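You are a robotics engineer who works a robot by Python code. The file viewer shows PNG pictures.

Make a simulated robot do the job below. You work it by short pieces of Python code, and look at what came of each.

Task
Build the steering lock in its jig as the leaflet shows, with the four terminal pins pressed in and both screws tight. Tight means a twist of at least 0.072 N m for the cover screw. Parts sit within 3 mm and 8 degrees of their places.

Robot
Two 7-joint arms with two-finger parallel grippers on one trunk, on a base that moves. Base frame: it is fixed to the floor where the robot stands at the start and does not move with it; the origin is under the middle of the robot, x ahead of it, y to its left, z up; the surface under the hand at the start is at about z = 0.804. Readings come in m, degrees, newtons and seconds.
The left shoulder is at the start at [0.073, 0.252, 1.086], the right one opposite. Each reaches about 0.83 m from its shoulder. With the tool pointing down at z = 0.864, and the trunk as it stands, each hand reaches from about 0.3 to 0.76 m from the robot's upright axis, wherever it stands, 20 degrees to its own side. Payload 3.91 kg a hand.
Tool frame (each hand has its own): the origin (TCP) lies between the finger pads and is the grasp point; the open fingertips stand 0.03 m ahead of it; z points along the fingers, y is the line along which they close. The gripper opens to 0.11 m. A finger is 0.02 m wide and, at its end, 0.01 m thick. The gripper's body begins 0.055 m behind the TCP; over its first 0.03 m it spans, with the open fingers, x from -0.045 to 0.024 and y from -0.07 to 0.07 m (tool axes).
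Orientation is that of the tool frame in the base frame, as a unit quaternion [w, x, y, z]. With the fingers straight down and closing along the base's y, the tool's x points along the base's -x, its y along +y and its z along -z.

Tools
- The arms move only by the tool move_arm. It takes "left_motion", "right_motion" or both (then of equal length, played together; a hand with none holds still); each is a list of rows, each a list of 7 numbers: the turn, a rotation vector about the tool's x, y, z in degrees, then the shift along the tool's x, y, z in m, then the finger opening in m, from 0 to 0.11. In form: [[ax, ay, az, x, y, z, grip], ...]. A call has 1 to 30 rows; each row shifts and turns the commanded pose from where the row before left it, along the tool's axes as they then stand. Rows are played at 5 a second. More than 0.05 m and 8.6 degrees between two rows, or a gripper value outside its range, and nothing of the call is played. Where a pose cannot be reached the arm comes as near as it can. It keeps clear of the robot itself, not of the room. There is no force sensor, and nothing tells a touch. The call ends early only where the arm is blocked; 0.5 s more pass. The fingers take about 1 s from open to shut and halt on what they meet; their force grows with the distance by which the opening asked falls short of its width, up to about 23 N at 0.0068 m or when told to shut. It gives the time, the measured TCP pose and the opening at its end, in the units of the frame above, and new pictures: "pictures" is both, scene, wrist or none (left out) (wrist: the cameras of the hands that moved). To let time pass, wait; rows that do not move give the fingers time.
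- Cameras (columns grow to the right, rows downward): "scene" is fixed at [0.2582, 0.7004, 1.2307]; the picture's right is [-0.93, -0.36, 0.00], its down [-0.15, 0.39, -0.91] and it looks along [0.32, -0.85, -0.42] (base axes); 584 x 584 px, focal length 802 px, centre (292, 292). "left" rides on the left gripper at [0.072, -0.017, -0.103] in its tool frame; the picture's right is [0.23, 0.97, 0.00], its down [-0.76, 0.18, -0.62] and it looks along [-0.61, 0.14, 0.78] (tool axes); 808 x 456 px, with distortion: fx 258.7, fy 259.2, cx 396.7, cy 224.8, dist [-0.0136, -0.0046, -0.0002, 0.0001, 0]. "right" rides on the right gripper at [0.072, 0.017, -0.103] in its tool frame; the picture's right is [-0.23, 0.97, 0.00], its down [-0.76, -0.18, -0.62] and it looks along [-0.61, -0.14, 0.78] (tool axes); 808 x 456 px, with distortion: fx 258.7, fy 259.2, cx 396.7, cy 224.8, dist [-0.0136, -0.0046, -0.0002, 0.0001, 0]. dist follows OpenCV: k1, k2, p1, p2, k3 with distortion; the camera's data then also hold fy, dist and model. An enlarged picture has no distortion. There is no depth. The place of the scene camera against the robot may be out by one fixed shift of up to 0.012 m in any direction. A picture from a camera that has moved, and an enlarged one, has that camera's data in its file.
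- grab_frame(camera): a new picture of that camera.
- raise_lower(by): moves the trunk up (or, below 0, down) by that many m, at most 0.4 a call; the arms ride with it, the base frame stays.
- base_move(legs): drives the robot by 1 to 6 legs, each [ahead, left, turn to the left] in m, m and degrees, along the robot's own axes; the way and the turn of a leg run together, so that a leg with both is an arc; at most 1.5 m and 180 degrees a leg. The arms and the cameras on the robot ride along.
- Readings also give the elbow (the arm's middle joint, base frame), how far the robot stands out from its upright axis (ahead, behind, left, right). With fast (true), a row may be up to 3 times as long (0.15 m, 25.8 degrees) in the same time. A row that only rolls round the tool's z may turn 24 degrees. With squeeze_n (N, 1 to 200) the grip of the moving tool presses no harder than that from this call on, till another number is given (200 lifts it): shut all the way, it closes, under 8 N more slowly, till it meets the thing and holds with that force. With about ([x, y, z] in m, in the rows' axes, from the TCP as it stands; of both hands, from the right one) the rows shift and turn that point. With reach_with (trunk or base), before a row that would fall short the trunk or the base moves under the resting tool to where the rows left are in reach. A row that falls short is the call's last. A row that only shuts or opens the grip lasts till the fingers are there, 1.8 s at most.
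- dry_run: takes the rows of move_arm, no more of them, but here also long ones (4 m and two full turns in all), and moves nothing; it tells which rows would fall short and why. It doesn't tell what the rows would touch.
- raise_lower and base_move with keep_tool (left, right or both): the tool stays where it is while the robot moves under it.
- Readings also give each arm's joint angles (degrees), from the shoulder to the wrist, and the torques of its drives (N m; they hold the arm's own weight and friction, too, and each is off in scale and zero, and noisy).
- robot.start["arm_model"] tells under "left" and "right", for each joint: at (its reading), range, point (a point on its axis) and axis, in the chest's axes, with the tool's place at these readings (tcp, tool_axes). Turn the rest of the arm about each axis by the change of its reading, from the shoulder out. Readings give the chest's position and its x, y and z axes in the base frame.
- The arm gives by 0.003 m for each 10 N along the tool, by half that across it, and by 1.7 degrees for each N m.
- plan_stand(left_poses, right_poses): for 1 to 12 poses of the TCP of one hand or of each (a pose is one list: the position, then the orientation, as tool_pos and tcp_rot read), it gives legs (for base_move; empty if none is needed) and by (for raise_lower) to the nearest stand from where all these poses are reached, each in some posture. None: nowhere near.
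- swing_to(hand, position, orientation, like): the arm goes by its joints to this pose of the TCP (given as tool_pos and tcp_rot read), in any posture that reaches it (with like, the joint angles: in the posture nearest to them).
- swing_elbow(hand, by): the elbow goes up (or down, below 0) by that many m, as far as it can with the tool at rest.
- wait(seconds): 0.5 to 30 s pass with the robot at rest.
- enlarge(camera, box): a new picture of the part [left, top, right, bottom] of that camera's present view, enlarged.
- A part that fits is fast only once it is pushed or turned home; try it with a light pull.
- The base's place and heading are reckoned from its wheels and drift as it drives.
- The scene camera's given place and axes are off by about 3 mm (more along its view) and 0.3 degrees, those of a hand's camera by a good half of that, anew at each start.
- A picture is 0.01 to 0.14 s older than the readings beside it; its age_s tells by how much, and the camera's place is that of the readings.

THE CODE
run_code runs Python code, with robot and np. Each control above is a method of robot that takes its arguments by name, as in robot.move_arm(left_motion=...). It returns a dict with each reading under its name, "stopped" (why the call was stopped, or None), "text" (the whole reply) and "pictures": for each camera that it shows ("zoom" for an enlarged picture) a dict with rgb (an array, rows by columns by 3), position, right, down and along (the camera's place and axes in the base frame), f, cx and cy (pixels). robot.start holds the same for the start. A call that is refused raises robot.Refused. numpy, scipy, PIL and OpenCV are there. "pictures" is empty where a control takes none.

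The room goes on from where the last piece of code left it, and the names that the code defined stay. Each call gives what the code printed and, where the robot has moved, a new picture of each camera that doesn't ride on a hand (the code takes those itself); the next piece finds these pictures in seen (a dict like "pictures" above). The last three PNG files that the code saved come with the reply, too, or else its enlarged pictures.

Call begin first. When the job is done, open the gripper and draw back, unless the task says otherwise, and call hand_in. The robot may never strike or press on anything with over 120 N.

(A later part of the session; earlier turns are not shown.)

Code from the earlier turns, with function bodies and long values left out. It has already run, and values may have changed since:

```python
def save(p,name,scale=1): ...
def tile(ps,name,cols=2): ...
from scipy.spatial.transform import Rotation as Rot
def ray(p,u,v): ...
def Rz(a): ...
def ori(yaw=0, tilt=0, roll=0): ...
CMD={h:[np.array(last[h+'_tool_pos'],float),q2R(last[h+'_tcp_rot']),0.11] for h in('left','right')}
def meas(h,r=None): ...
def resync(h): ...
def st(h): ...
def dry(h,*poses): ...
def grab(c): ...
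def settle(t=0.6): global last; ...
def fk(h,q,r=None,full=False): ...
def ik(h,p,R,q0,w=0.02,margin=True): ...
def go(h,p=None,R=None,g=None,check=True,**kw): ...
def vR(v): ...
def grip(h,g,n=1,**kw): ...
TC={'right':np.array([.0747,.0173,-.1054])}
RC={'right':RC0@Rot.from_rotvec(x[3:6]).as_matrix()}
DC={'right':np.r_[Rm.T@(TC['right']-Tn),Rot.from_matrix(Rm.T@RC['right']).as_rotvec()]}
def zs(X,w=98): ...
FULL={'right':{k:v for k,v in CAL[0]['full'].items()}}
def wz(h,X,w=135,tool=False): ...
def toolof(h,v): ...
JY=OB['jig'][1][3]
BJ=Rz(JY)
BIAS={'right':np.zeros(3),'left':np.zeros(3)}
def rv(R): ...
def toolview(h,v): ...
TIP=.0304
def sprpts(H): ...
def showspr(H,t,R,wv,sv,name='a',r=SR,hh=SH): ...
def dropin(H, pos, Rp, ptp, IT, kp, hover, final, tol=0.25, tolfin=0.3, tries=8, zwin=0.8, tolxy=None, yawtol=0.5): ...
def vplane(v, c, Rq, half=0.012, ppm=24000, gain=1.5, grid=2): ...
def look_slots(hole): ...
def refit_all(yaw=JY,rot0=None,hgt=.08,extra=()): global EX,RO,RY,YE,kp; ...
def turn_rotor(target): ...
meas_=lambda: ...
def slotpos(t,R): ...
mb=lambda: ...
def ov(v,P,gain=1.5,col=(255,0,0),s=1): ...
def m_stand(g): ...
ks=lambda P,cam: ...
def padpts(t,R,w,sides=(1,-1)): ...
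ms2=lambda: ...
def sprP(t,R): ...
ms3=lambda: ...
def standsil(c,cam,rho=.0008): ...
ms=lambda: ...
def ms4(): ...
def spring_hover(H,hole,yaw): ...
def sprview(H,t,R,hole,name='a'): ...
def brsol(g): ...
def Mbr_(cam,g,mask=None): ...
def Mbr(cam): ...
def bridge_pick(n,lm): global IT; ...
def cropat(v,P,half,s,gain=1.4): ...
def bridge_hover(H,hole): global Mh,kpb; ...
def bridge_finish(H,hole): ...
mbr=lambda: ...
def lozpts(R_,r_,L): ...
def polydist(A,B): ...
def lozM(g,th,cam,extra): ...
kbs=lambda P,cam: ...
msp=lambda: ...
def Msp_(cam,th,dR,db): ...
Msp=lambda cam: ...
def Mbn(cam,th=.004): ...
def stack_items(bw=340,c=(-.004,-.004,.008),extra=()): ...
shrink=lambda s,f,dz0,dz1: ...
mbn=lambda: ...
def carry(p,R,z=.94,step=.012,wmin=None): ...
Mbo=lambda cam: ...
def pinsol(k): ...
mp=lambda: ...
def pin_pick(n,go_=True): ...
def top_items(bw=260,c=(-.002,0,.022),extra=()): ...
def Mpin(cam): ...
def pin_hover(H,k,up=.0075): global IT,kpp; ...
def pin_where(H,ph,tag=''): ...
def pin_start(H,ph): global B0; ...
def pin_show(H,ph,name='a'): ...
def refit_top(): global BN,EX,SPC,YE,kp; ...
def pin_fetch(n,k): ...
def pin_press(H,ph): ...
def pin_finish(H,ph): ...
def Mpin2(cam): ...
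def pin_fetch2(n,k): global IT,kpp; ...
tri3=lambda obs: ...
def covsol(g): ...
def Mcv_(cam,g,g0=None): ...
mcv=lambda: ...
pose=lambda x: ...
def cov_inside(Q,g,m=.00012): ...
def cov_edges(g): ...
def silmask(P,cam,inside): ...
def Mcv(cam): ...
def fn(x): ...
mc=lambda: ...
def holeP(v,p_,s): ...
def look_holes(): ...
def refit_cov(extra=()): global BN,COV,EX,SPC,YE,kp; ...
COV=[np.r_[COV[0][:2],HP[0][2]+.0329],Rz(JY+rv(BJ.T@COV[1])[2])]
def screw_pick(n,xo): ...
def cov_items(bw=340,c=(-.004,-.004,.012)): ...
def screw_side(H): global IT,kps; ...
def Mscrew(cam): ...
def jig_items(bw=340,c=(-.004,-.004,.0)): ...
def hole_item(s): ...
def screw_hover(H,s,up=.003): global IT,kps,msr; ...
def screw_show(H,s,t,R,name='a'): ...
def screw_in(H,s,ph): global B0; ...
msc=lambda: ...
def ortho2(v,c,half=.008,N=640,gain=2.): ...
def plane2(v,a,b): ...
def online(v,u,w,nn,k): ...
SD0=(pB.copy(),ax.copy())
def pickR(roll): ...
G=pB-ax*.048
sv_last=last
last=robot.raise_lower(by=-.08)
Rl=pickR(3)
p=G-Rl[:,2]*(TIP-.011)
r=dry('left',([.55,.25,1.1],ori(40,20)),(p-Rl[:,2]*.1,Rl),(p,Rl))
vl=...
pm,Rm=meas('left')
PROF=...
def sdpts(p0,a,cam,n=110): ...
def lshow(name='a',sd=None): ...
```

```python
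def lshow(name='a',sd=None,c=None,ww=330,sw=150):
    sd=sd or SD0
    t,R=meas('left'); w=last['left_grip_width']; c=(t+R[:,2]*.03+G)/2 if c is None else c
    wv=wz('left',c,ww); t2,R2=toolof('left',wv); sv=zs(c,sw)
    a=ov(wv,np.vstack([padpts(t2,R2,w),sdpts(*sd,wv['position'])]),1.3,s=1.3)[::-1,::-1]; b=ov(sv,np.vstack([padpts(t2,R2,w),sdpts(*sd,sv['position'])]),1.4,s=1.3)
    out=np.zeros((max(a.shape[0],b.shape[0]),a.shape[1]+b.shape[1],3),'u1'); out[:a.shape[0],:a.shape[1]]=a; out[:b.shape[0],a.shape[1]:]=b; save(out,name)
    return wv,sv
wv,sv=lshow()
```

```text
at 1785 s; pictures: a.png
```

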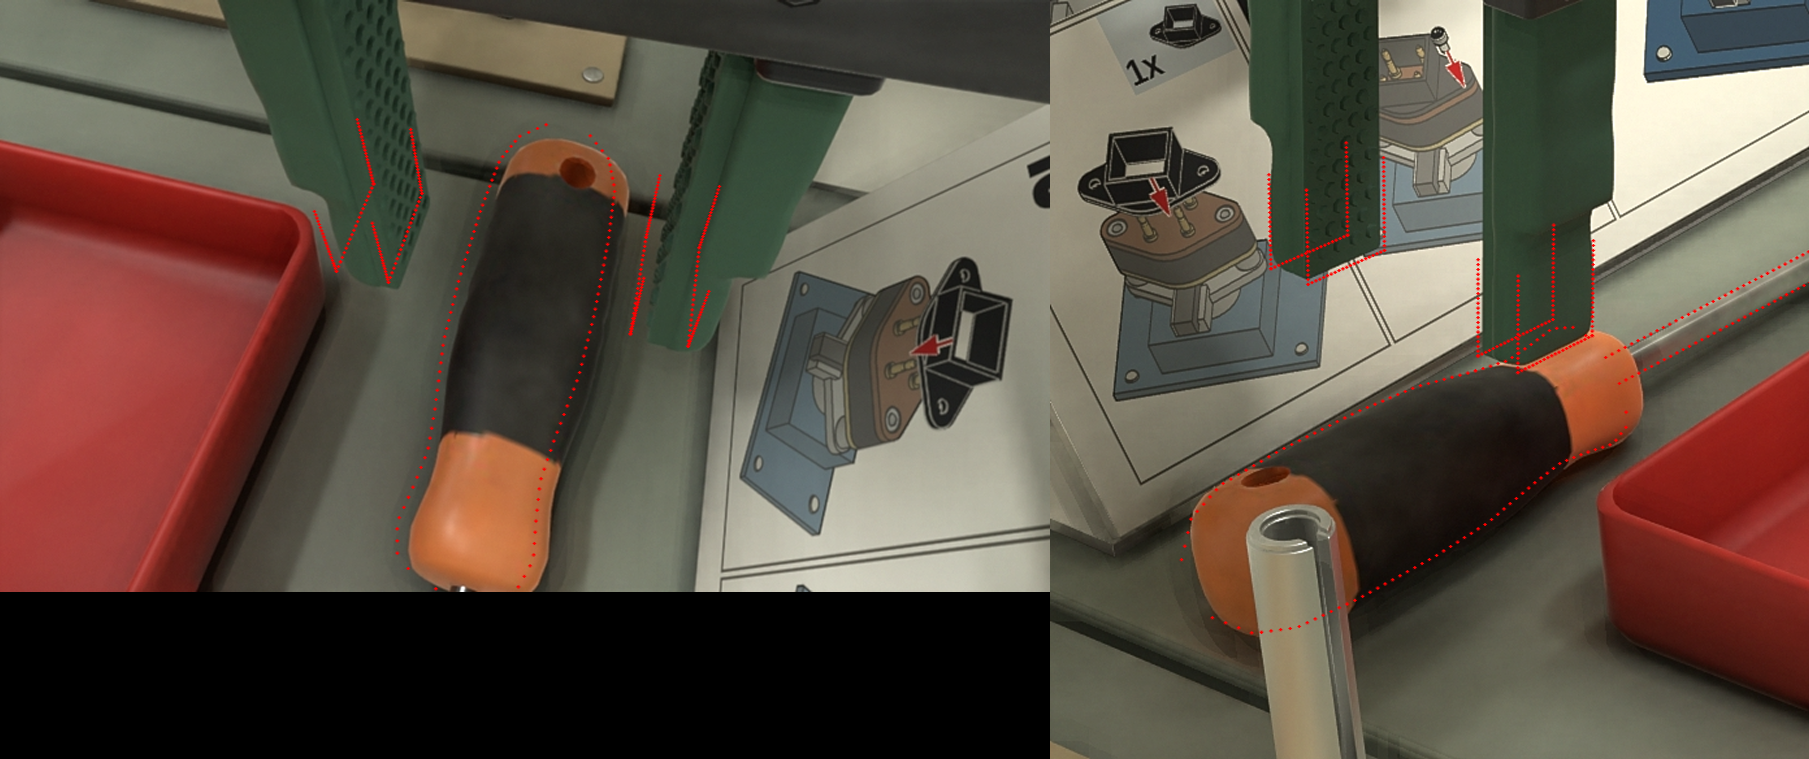

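```python
pk=p+np.array([-.001,-.001,-.0005])
go('left',pk-Rl[:,2]*.018,step=.008); go('left',pk,step=.005); settle(.6); st('left')
wv,sv=lshow(); print(last['left_joint torques'])
```

```text
left pos [0.6761 0.1216 0.8523] err mm [ 0.4 -0.5  0.3] rot err [ 0.31 -0.22 -0.27] grip 0.0442 J [113.3, 8.9, -88.3, 46.8, 79.4, -85.5, 117.0]
left pos [0.6771 0.1226 0.8322] err mm [ 0.2 -0.6 -1.9] rot err [ 0.38 -0.3  -0.18] grip 0.0442 J [111.5, 8.1, -88.4, 44.7, 78.5, -83.7, 116.0]
left pos [0.6771 0.1225 0.8324] err mm [ 0.2 -0.7 -1.7] rot err [ 0.38 -0.3  -0.18] grip 0.0442 J [111.5, 8.1, -88.4, 44.8, 78.5, -83.7, 116.0]
[20.05, -0.77, 8.28, 1.64, -0.05, -0.16, -0.16]
at 1787 s; pictures: scene, a.png
```

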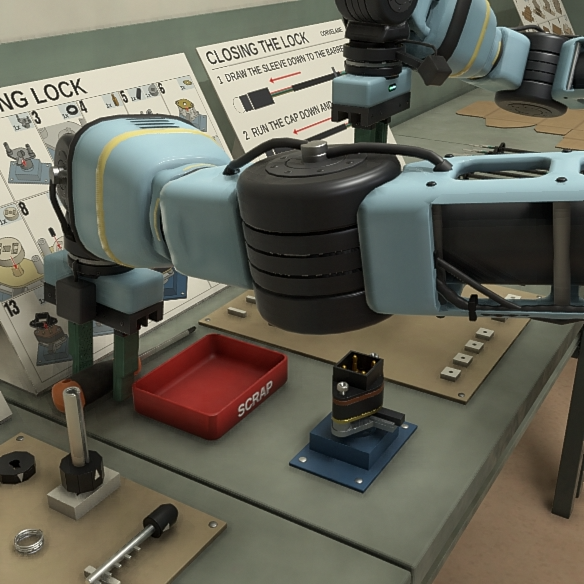

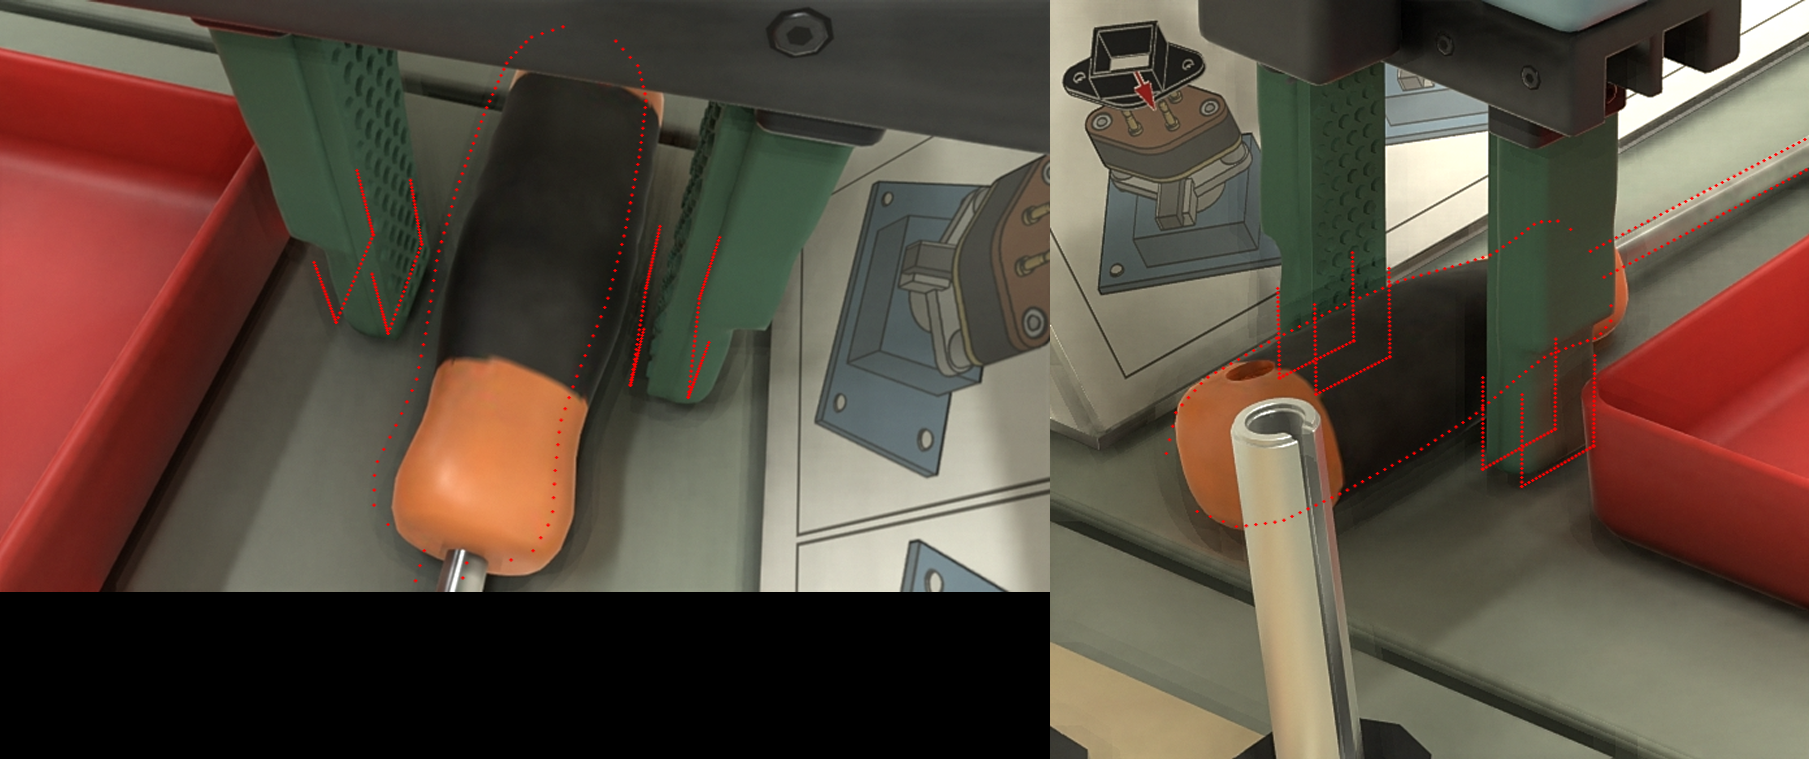

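```python
pk=pk+[0,0,.0015]; go('left',pk); 
grip('left',0,squeeze_n=8); settle(.8); grip('left',0,squeeze_n=200); settle(.6); st('left')
PK=(pk.copy(),Rl.copy()); PKm=meas('left')
wv,sv=lshow('a')
go('left',pk+[0,0,.03],step=.005); settle(.6)
wv,sv=lshow('b',sd=(SD0[0]+[0,0,.03],SD0[1]))
```

```text
left pos [0.6759 0.1232 0.8352] err mm [-1.   0.  -0.4] rot err [ 0.38 -0.3  -0.18] grip 0.0442 J [111.7, 8.2, -88.3, 44.9, 78.5, -83.9, 116.1]
grip 0.0336
grip 0.0328
left pos [0.6764 0.1232 0.8354] err mm [-0.5  0.  -0.2] rot err [ 0.33  0.1  -0.01] grip 0.0328 J [111.7, 7.8, -88.0, 44.0, 78.7, -84.2, 115.5]
left pos [0.6779 0.1228 0.8666] err mm [ 1.  -0.4  1. ] rot err [ 0.5   0.09 -0.16] grip 0.0328 J [115.9, 8.5, -89.9, 45.7, 82.3, -86.2, 116.3]
at 1793 s; pictures: scene, a.png, b.png
```

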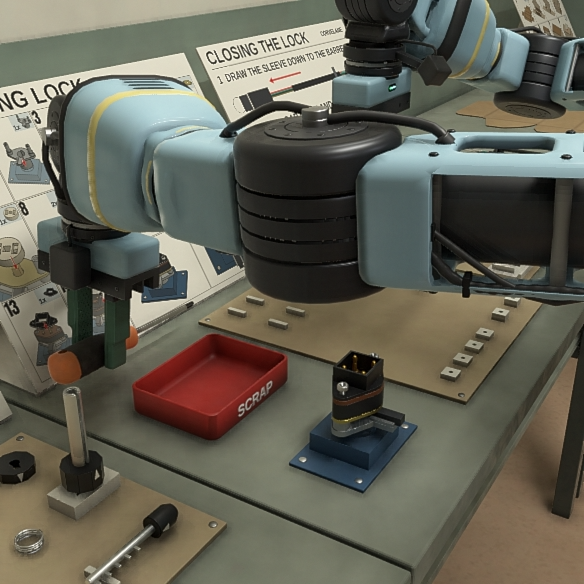

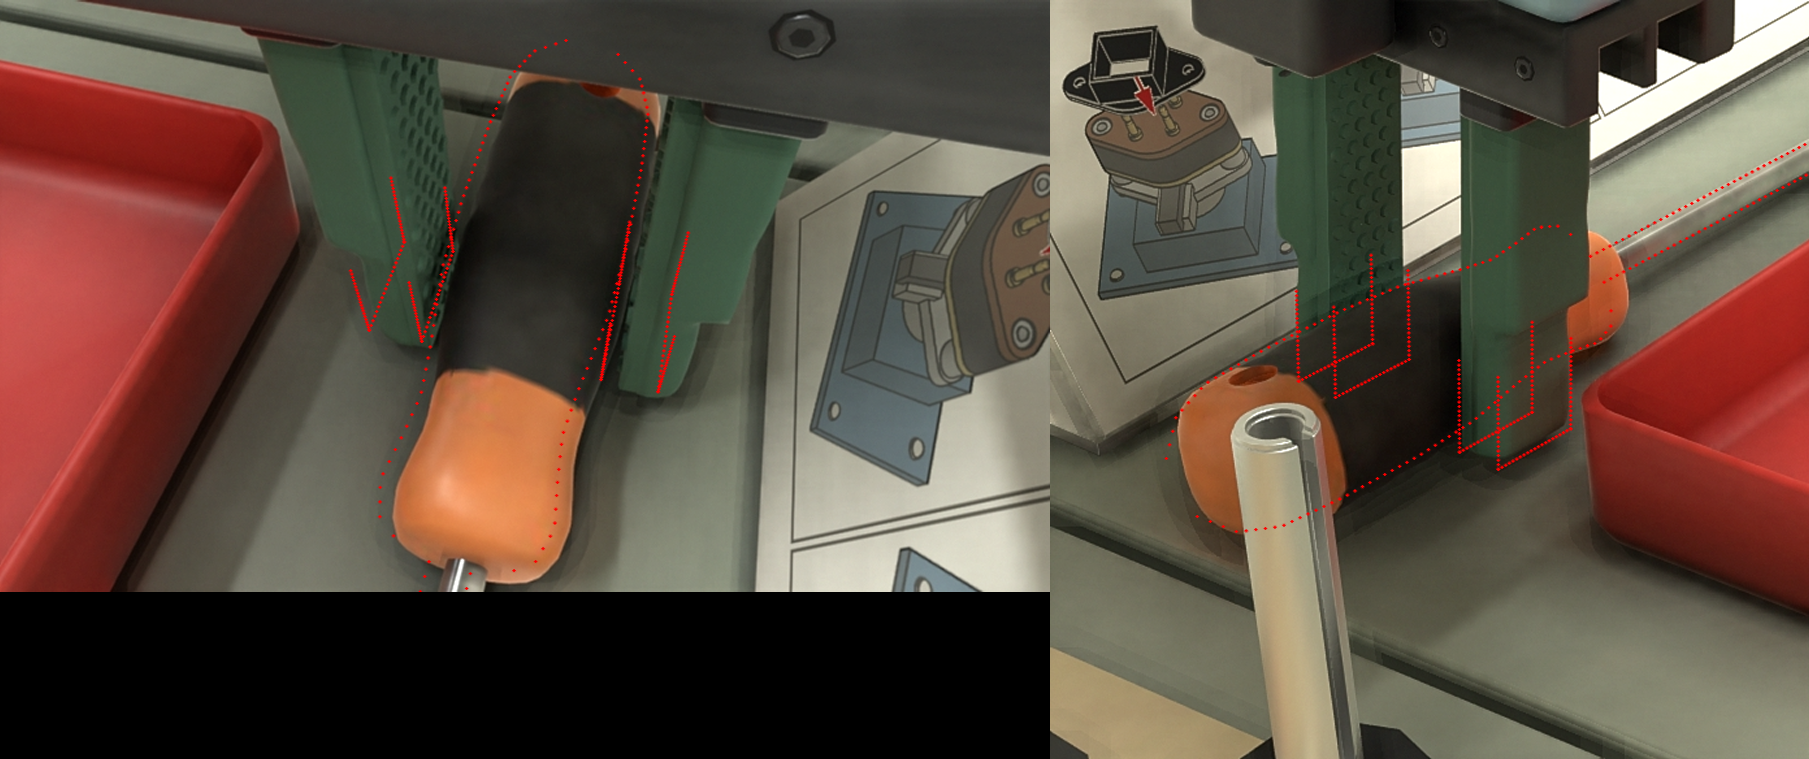

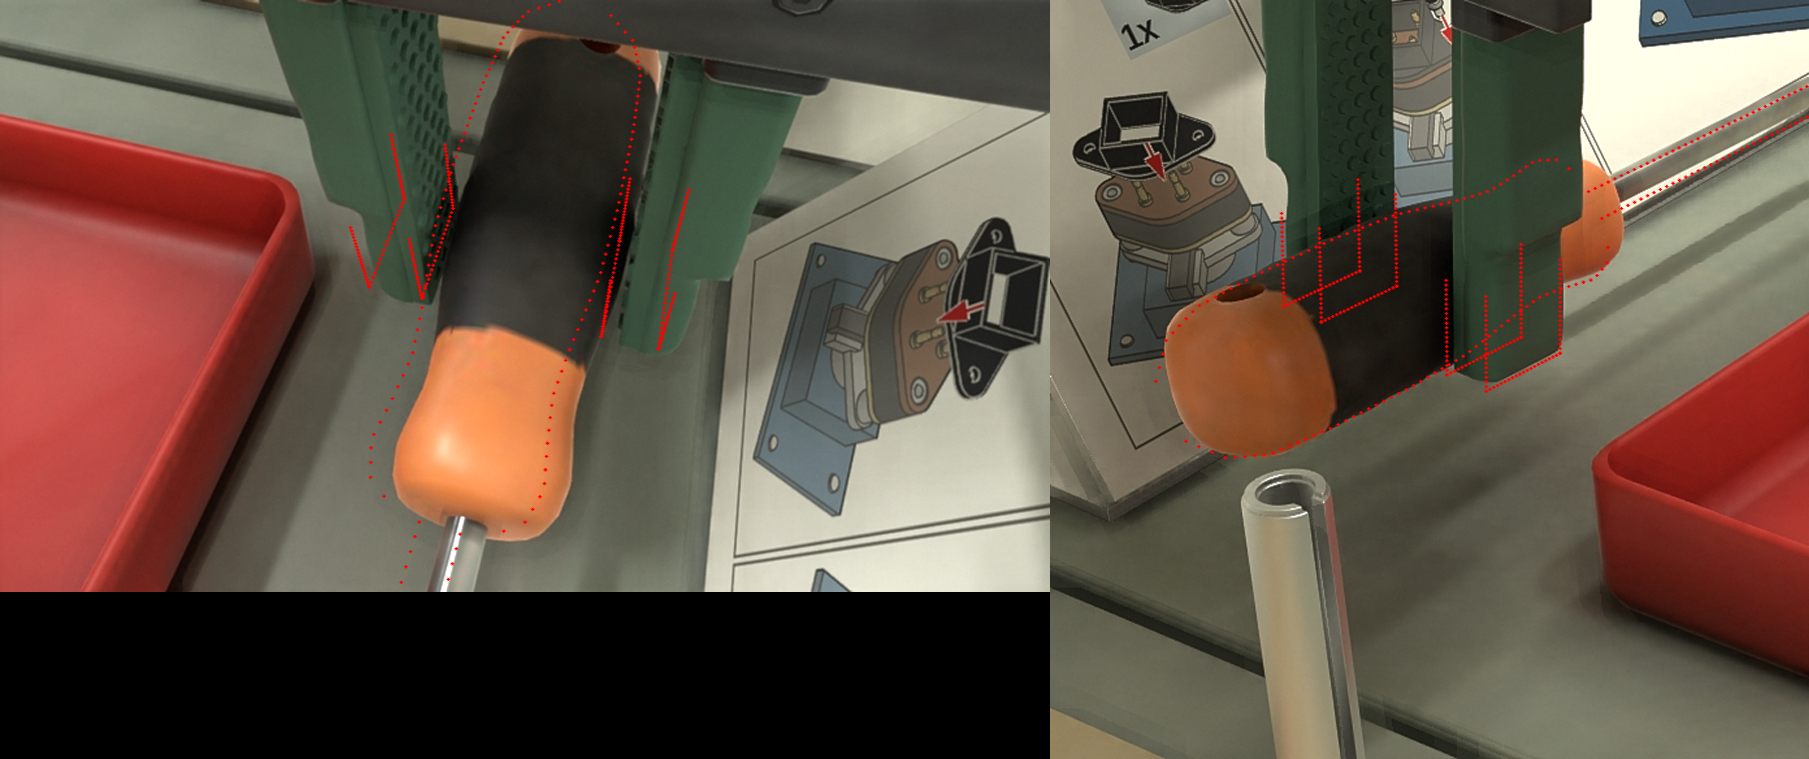

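```python
go('left',pk+[-.01,0,.10],step=.012,v=False); go('left',[.60,.16,1.0],step=.015); print(last['left_grip_width'])
last=robot.raise_lower(by=.08); print(last['stopped'],last['chest position']); settle(.6)
resync('left'); resync('right'); print(CMD['left'][0],CMD['right'][0],last['left_grip_width'])
qL=np.array(last['left_joint angles']); qR=np.array(last['right_joint angles']); print(qL,qR)
for yl in (0,-20,-40):
  for c in ([.55,0,1.03],[.50,0,1.05],[.55,-.05,1.03],[.5,.05,1.07]):
    Rh=ori(yl,90); pl=np.array(c)-Rh[:,2]*.019
    q,e=ik('left',pl,Rh,qL); q2,e2=ik('right',np.array(c)+[0,0,.044],ori(yl+90),qR)
    print(yl,c,q.round(0),round(e,1),fk('left',q,full=True)[2][3].round(2),'|',q2.round(0),round(e2,1))
for s in(1,-1):
    q2,e2=ik('right',COV[0]+BJ@[0,s*.029,.2],ori(JY),qR); print(q2.round(0),e2)
```

```text
left pos [0.6018 0.1605 1.0029] err mm [1.8 0.5 2.9] rot err [0.33 0.1  0.08] grip 0.0328 J [126.1, 25.9, -84.9, 77.9, 88.9, -99.7, 130.4]
0.0328
None [0.0292, 0.0012, 1.1966]
[0.6023 0.1587 1.0807] [ 0.5028 -0.1974  1.0469] 0.0328
[ 100.9   17.8  -56.3   70.6   63.6 -114.5  121.8] [  91.7   34.3  -55.2   99.3   77.2 -115.1   68.1]
0 [0.55, 0, 1.03] [ 52.   6. -59. 110. -48. -73.  61.] 0.0 [0.23 0.26 0.91] | [124.   6. -98.  68. 105. -89. -29.] 0.0
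0 [0.5, 0, 1.05] [ 45.   4. -59. 119. -52. -76.  53.] 0.0 [0.2  0.25 0.89] | [128.  10. -98.  81. 108. -88. -20.] 0.0
0 [0.55, -0.05, 1.03] [ 58.   1. -66. 102. -48. -78.  66.] 0.0 [0.26 0.23 0.93] | [125.  14. -99.  75. 105. -88. -30.] 0.0
0 [0.5, 0.05, 1.07] [ 42.   8. -51. 128. -46. -74.  46.] 0.0 [0.19 0.27 0.89] | [129.   1. -97.  72. 110. -90. -21.] 0.0
-20 [0.55, 0, 1.03] [ 55.  20. -59. 116. -30. -55.  62.] 0.0 [0.24 0.34 0.93] | [124.   6. -98.  68. 105. -89.  -9.] 0.0
-20 [0.5, 0, 1.05] [ 51.  19. -59. 127. -31. -62.  56.] 0.0 [0.22 0.34 0.92] | [128.  10. -98.  81. 108. -88.  -0.] 0.0
-20 [0.55, -0.05, 1.03] [ 61.  14. -66. 111. -33. -60.  67.] 0.0 [0.27 0.31 0.94] | [125.  14. -99.  75. 105. -88. -10.] 0.0
-20 [0.5, 0.05, 1.07] [ 46.  24. -49. 133. -23. -59.  49.] 0.0 [0.2  0.37 0.91] | [129.   1. -97.  72. 110. -90.  -1.] 0.0
-40 [0.55, 0, 1.03] [ 56.  29. -54. 115.  -7. -30.  50.] 0.0 [0.24 0.39 0.95] | [124.   6. -98.  68. 105. -89.  11.] 0.0
-40 [0.5, 0, 1.05] [ 56.  32. -57. 126. -10. -38.  54.] 0.0 [0.23 0.41 0.96] | [128.  10. -98.  81. 108. -88.  20.] 0.0
-40 [0.55, -0.05, 1.03] [ 63.  24. -63. 111. -16. -34.  61.] 0.0 [0.27 0.36 0.96] | [125.  14. -99.  75. 105. -88.  10.] 0.0
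-40 [0.5, 0.05, 1.07] [ 50.  37. -45. 131.   4. -36.  42.] 0.0 [0.2  0.44 0.95] | [129.   1. -97.  72. 110. -90.  19.] 0.0
[125. -13. -94.  71. 105. -88.  94.] 0.0002888617156651642
[127.  -2. -95.  86. 106. -85.  98.] 0.00012400595705706639
at 1799 s; pictures: scene
```

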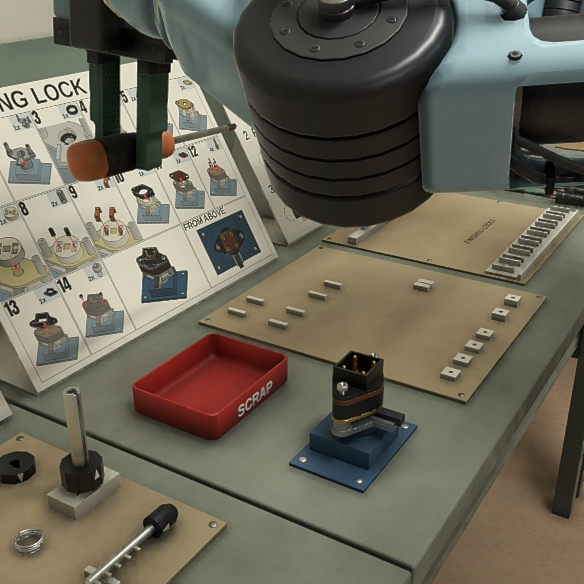

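```python
go('right',[.52,-.22,1.15],ori(70),g=.05,step=.025,astep=6)
HC=np.array([.56,-.02,1.06]); YL=-20; Rh=ori(YL,90); pl=HC-Rh[:,2]*.019
pa,Ra=CMD['left'][0].copy(),CMD['left'][1].copy(); LW=[(pa,Ra)]
dv=Rot.from_matrix(Ra.T@Rh).as_rotvec()
for f in (.25,.5,.75,1.): LW.append((pa+(pl-pa)*f**1.5,Ra@Rot.from_rotvec(dv*f).as_matrix()))
r=dry('left',*LW[1:])
if 'every row' in r['text']:
    for pp,RR in LW[1:]:
        go('left',pp,RR,step=.012,astep=3.5); print(last['left_elbow'])
        assert last['left_grip_width']>.031 and last['left_elbow'][2]>.96
    settle(.6)
```

```text
right pos [ 0.5187 -0.22    1.1489] err mm [-1.3  0.  -1.1] rot err [0.25 0.04 0.05] grip 0.0503 J [123.9, 39.4, -84.0, 90.4, 100.7, -103.9, -17.1]
8 every row is in reach
left pos [0.5944 0.1379 1.0769] err mm [-0.4  0.7 -1.2] rot err [ 0.14 -0.06 -0.16] grip 0.0328 J [105.3, 24.6, -73.6, 91.9, 56.1, -101.5, 118.8]
[0.359, 0.3632, 1.1715]
left pos [0.5811 0.0988 1.0727] err mm [ 0.1  1.  -0.7] rot err [ 0.11 -0.12 -0.29] grip 0.0328 J [105.6, 26.1, -84.4, 107.8, 35.0, -93.8, 115.5]
[0.3582, 0.3715, 1.166]
left pos [0.5605 0.0461 1.0672] err mm [-2.7 -0.8 -0.1] rot err [ 0.25 -0.05 -0.24] grip 0.0328 J [106.9, 24.3, -98.1, 115.9, 9.8, -86.9, 112.3]
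[0.362, 0.3629, 1.165]
left pos [ 0.5393 -0.012   1.0582] err mm [-2.8  1.5 -1.8] rot err [ 0.16 -0.03 -0.36] grip 0.0328 J [107.6, 20.7, -111.1, 115.1, -16.8, -77.5, 108.9]
[0.368, 0.3441, 1.1629]
at 1812 s; pictures: scene
```

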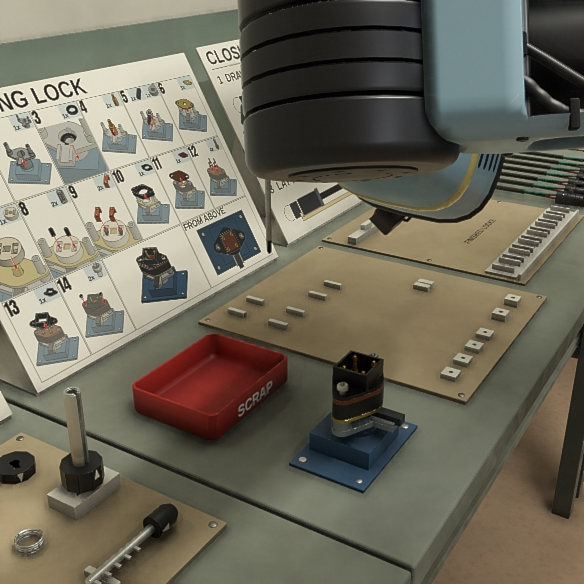

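```python
last=robot.swing_elbow(hand='left',by=-.13); print(last['stopped'],last['left_elbow']); settle(.6); st('left')
vl=grab('left'); vr=grab('right')
tile([vl['rgb'][::-1,::-1],vr['rgb'][::-1,::-1]],'a')
```

```text
None [0.3203, 0.3591, 1.0334]
left pos [ 0.5398 -0.0122  1.0595] err mm [-2.3  1.3 -0.5] rot err [ 0.08 -0.01 -0.12] grip 0.0328 J [79.8, 23.7, -81.5, 115.1, -24.4, -67.5, 81.8]
at 1814 s; pictures: scene, a.png
```

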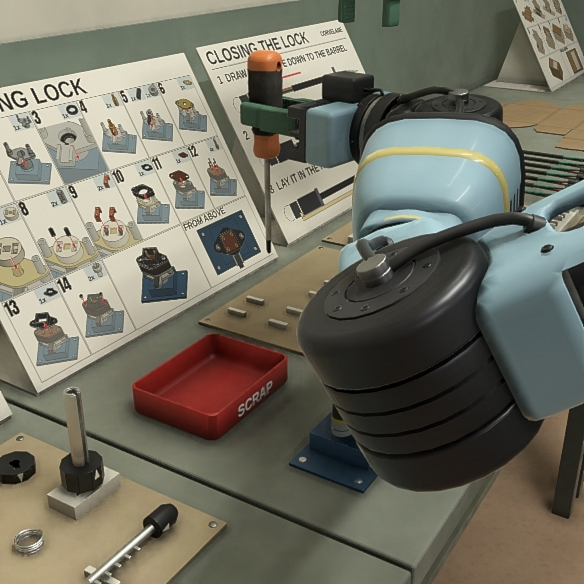

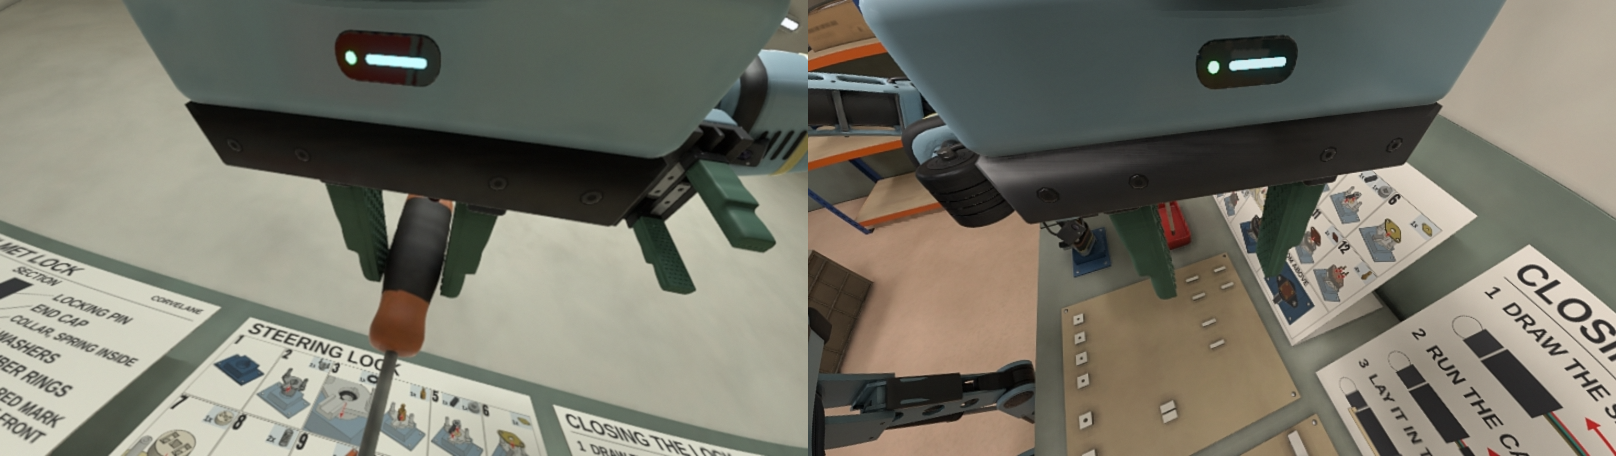

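```python
Rr=ori(YL+90)
r=dry('right',([.53,-.15,1.18],Rr),(HC+[0,0,.115],Rr),(HC+[0,0,.044],Rr))
def sdleft():
    t,R=meas('left'); return t+R@[.048,0,.0197],R[:,0]
def hshow(sd=None,name='a'):
    sd=sd or sdleft(); c=sd[0]-sd[1]*.06
    wv=wz('right',c,330); t2,R2=toolof('right',wv); sv=zs(sd[0]-sd[1]*.04,240); w=last['right_grip_width']; tl,Rl_=meas('left')
    f=lambda v:np.vstack([padpts(t2,R2,w),padpts(tl,Rl_,last['left_grip_width']),sdpts(*sd,v['position'])])
    a=ov(wv,f(wv),1.3,s=1.2)[::-1,::-1]; b=ov(sv,f(sv),1.4,s=1.6)
    out=np.zeros((max(a.shape[0],b.shape[0]),a.shape[1]+b.shape[1],3),'u1'); out[:a.shape[0],:a.shape[1]]=a; out[:b.shape[0],a.shape[1]:]=b; save(out,name)
    return wv,sv
if 'every row' in r['text']:
    go('right',[.53,-.15,1.18],Rr,g=.055,step=.02); go('right',HC+[0,0,.115],step=.015); settle(.6)
    wv,sv=hshow()
```

```text
4 every row is in reach
right pos [ 0.5302 -0.1513  1.1796] err mm [ 0.2 -1.3 -0.4] rot err [ 0.16 -0.03 -0.11] grip 0.0554 J [129.3, 27.9, -87.5, 81.6, 105.1, -103.1, -14.1]
right pos [ 0.561  -0.0198  1.1748] err mm [ 1.   0.2 -0.2] rot err [-0.13  0.19 -0.11] grip 0.0554 J [128.1, 4.5, -87.7, 57.4, 103.1, -102.4, -15.2]
at 1818 s; pictures: scene, a.png
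```

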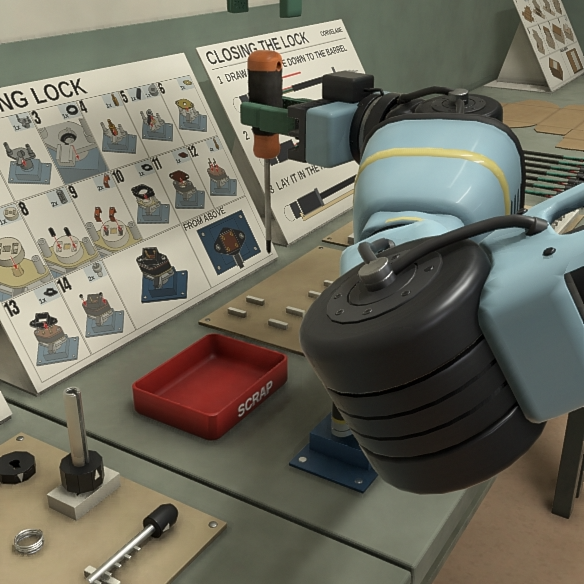

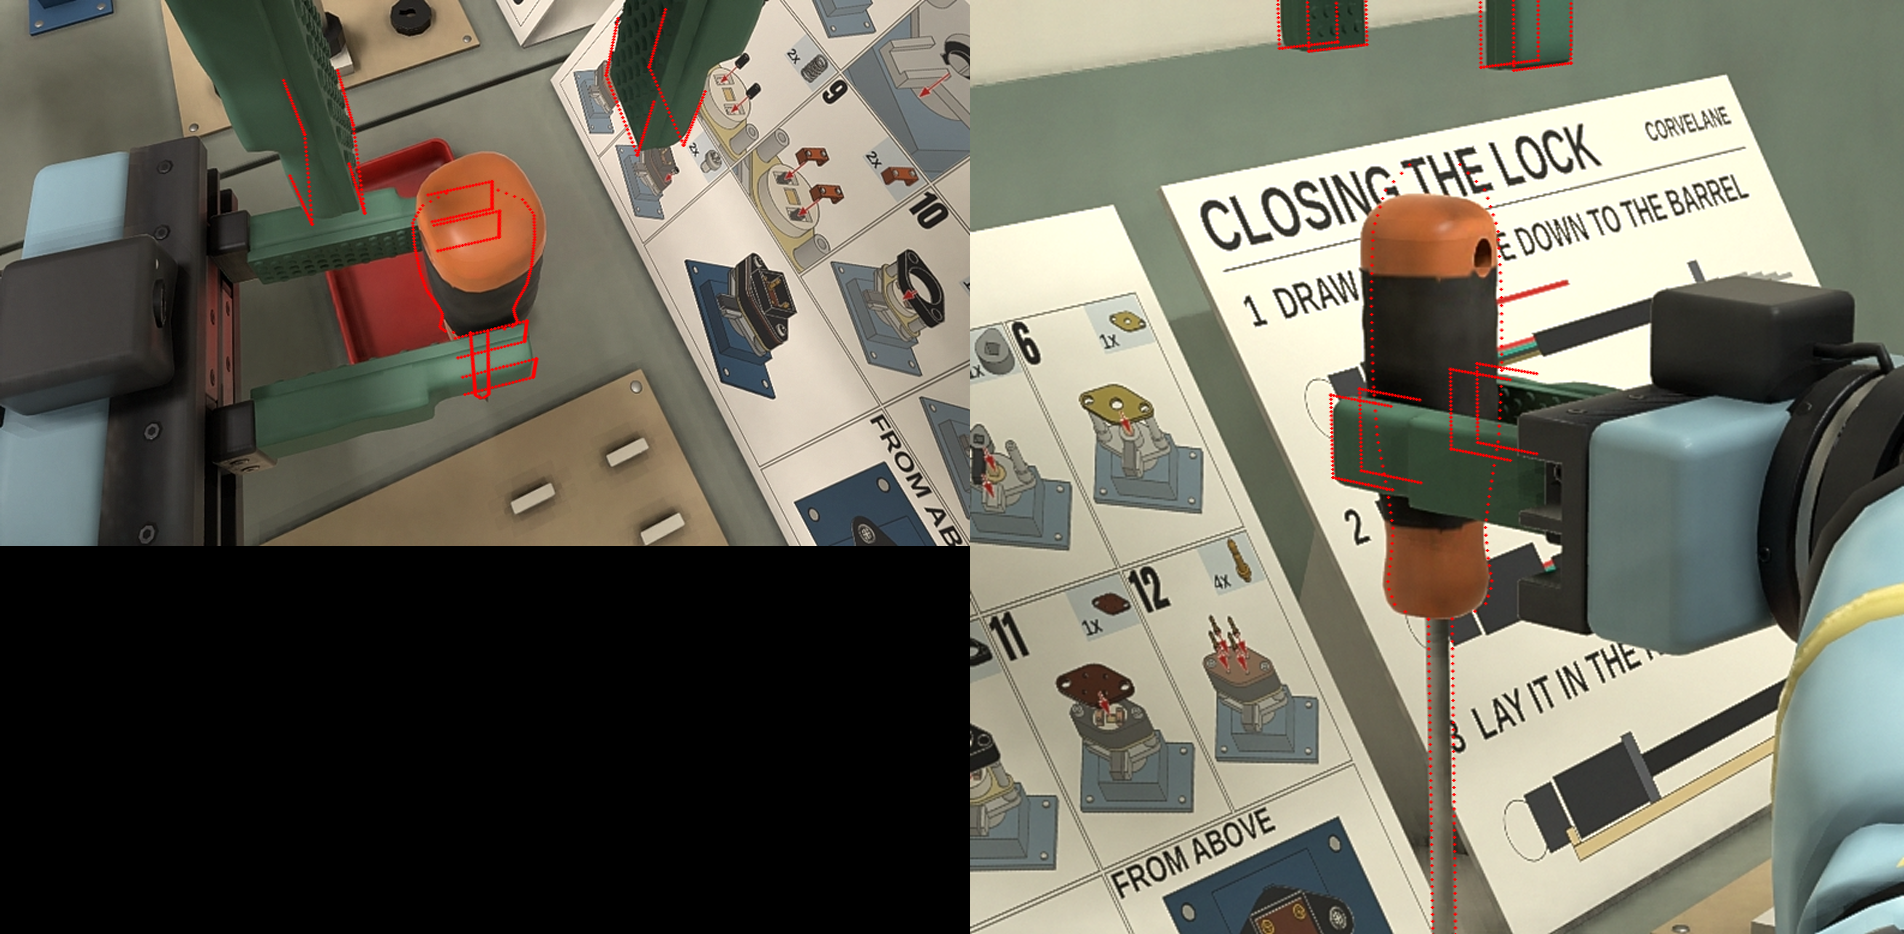

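```python
tl,Rl_=meas('left'); tg=tl+Rl_@[-.032,0,.0205]; print(tg)
go('right',tg+[0,0,.045],step=.012); settle(.5); hshow(name='a')
go('right',tg,step=.008); settle(.6); wv,sv=hshow(name='b')
vl=wz('left',tg+[0,0,-.03],260); save(np.clip(vl['rgb'][::-1,::-1]*1.6,0,255).astype('u1'),'c')
```

```text
[ 0.559  -0.0194  1.0916]
right pos [ 0.5609 -0.0213  1.1366] err mm [ 1.9 -1.9  0. ] rot err [ 0.03  0.16 -0.11] grip 0.0554 J [125.1, 6.3, -90.0, 62.1, 102.2, -98.2, -13.2]
right pos [ 0.5585 -0.0222  1.0913] err mm [-0.5 -2.8 -0.3] rot err [ 0.03  0.16 -0.11] grip 0.0554 J [121.0, 8.0, -90.9, 66.7, 99.4, -94.6, -11.0]
at 1822 s; pictures: scene, a.png, b.png, c.png
```

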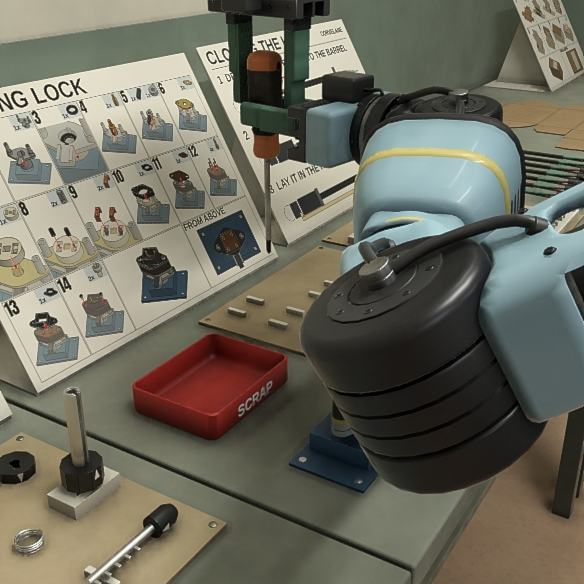

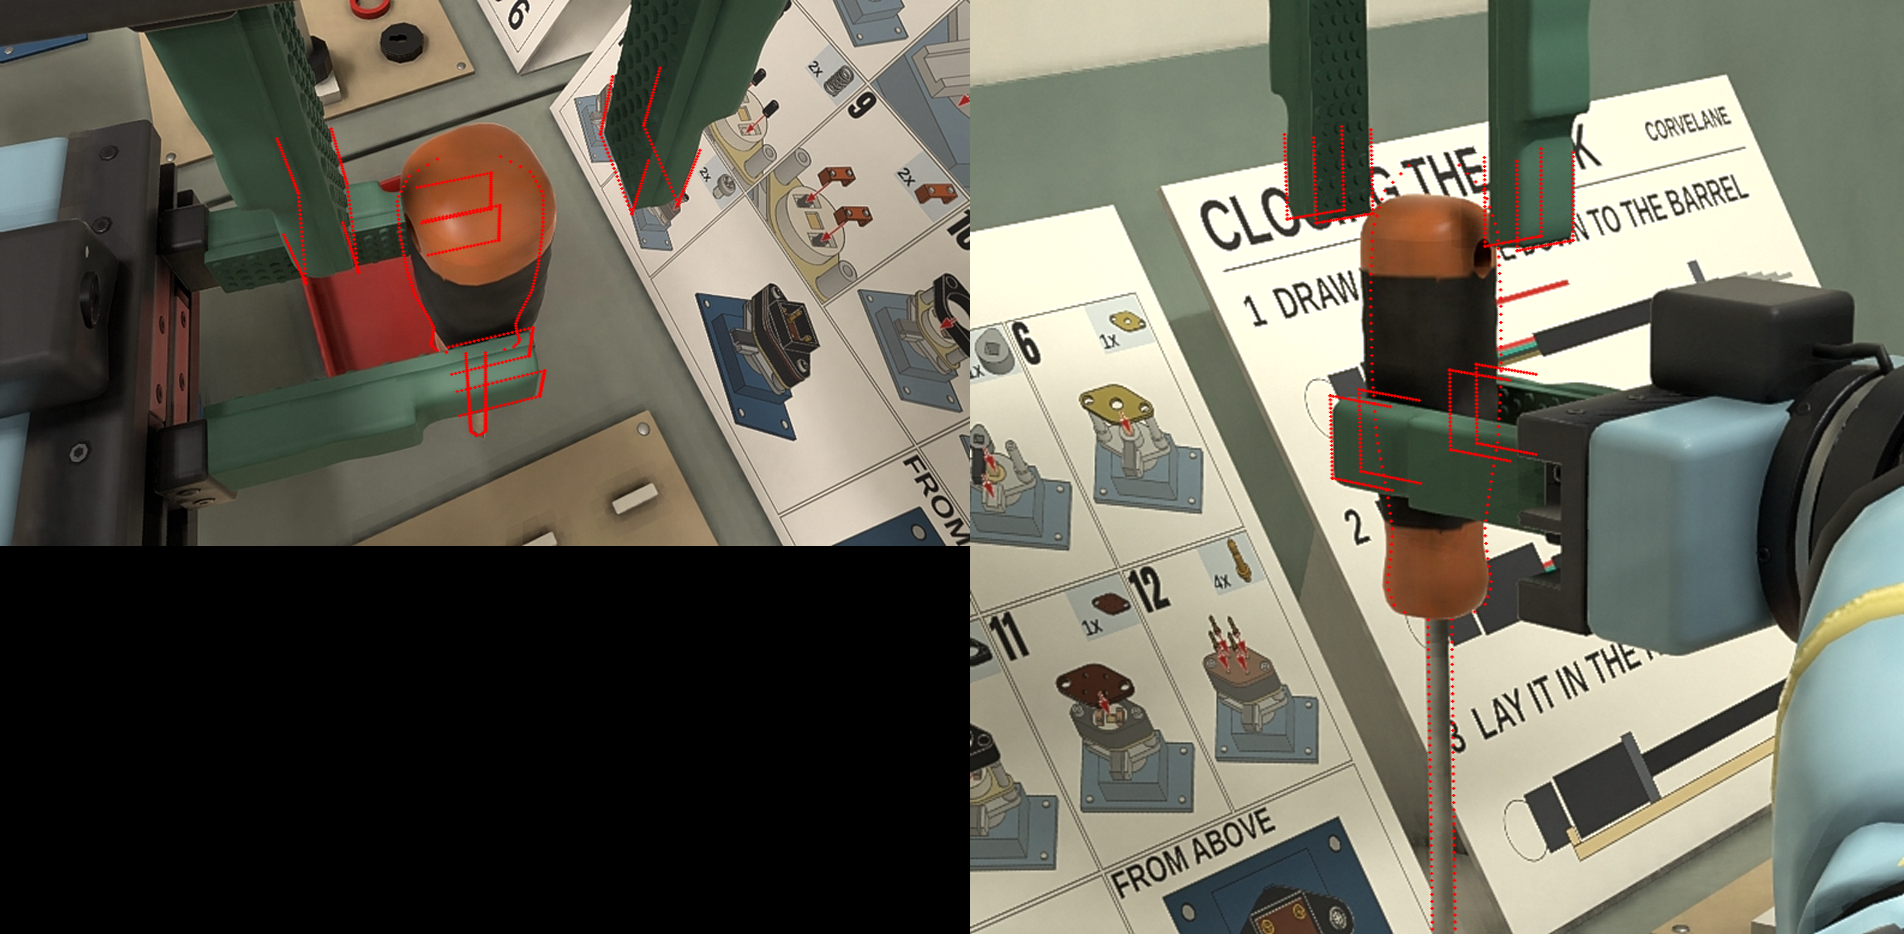

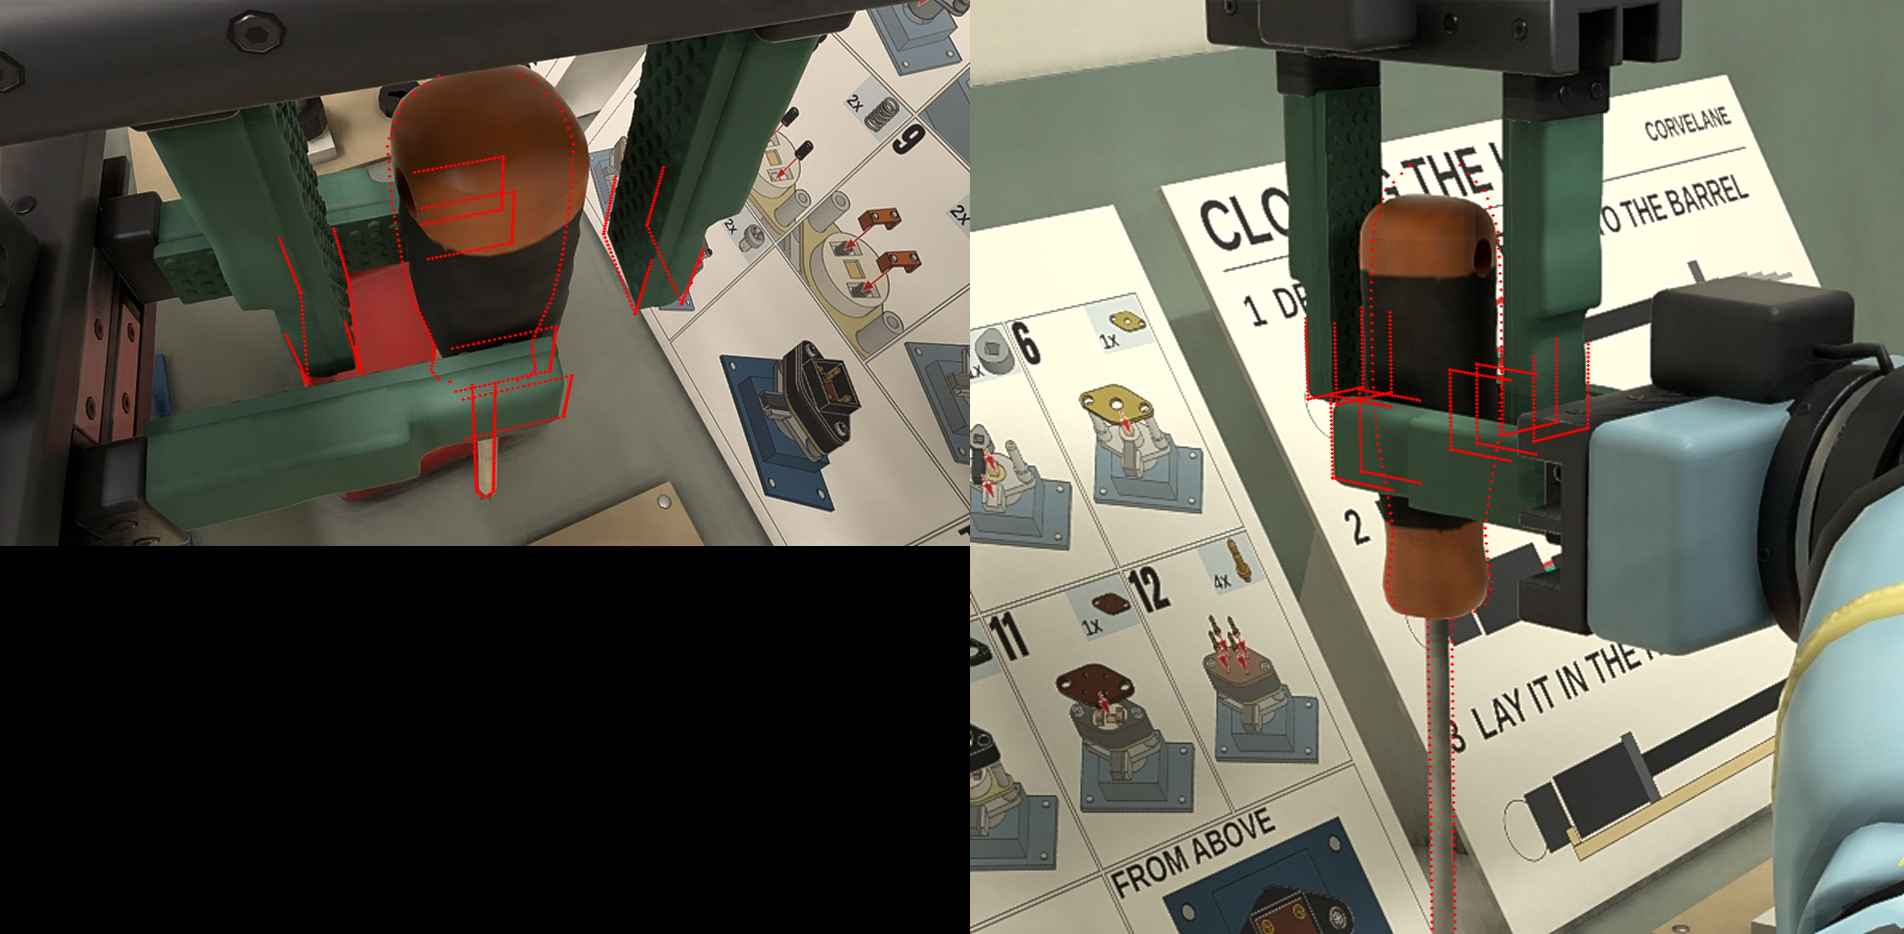

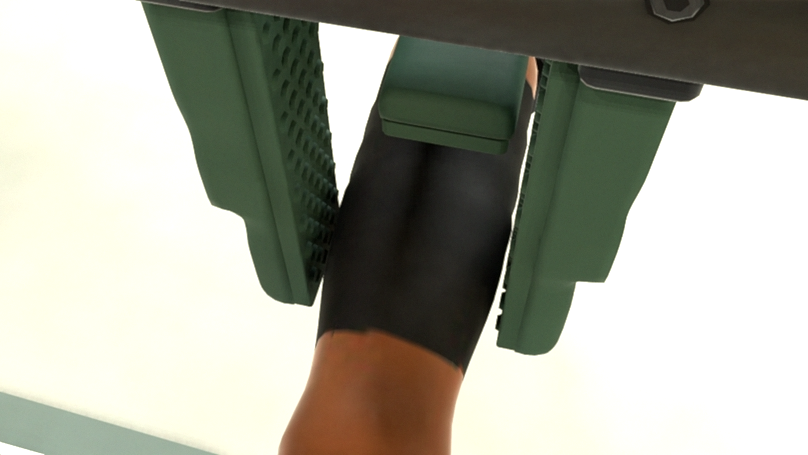

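```python
vt=toolview('left',vl); Hh,Ww=vl['rgb'].shape[:2]; uf=lambda u,w:(Ww-u,Hh-w)
# left fingertips' inner corners -> lateral camera error
for q,sg in(((311,305),1),((497,345),-1)):
    o,d=ray(vt,*uf(*q)); P=o+d*(.010-o[0])/d[0]; print('left tip',P*1000)
# right finger inner tip edge lies at left z = .0205-.0277
for q in((383,134),(505,155)):
    o,d=ray(vt,*uf(*q)); P=o+d*(.0205-.0277-o[2])/d[2]; print('right finger corner',P*1000)
for q in((331,240),(508,240)):
    o,d=ray(vt,*uf(*q)); P=o+d*(.0205-o[2])/d[2]; print('handle edge',P*1000)
tl,Rl_=meas('left'); tr,Rr_=meas('right'); print('by readings',Rl_.T@(tr-tl)*1000, rv(Rl_.T@Rr_@(Rh.T@Rr).T))
```

```text
left tip [10.     14.9809 31.602 ]
left tip [ 10.     -19.7154  31.7136]
right finger corner [-1.8287  3.3283 -7.2   ]
right finger corner [ -2.0123 -15.5357  -7.2   ]
handle edge [ 2.1369 12.6039 20.5   ]
handle edge [ -5.0408 -18.3078  20.5   ]
by readings [-32.0282  -2.9847  20.8218] [-0.0138  0.1171 -0.2677]
at 1822 s; pictures: none, as the robot has not moved
```

```python
go('right',CMD['right'][0]+Rh[:,1]*.0031); settle(.6)
tl,Rl_=meas('left'); tr,Rr_=meas('right'); print('by readings',Rl_.T@(tr-tl)*1000, rv(Rl_.T@Rr_@(Rh.T@Rr).T))
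vl=wz('left',tg+[0,0,-.03],260); save(np.clip(vl['rgb'][::-1,::-1]*1.6,0,255).astype('u1'),'c'); wv,sv=hshow(name='b')
```

```text
right pos [ 0.5597 -0.0184  1.0934] err mm [-0.4 -1.9  1.8] rot err [ 0.03  0.16 -0.11] grip 0.0554 J [121.0, 7.2, -90.8, 65.5, 99.3, -94.7, -11.3]
by readings [-33.8363   0.9741  20.4743] [ 0.08    0.0515 -0.1736]
at 1823 s; pictures: scene, c.png, b.png
```

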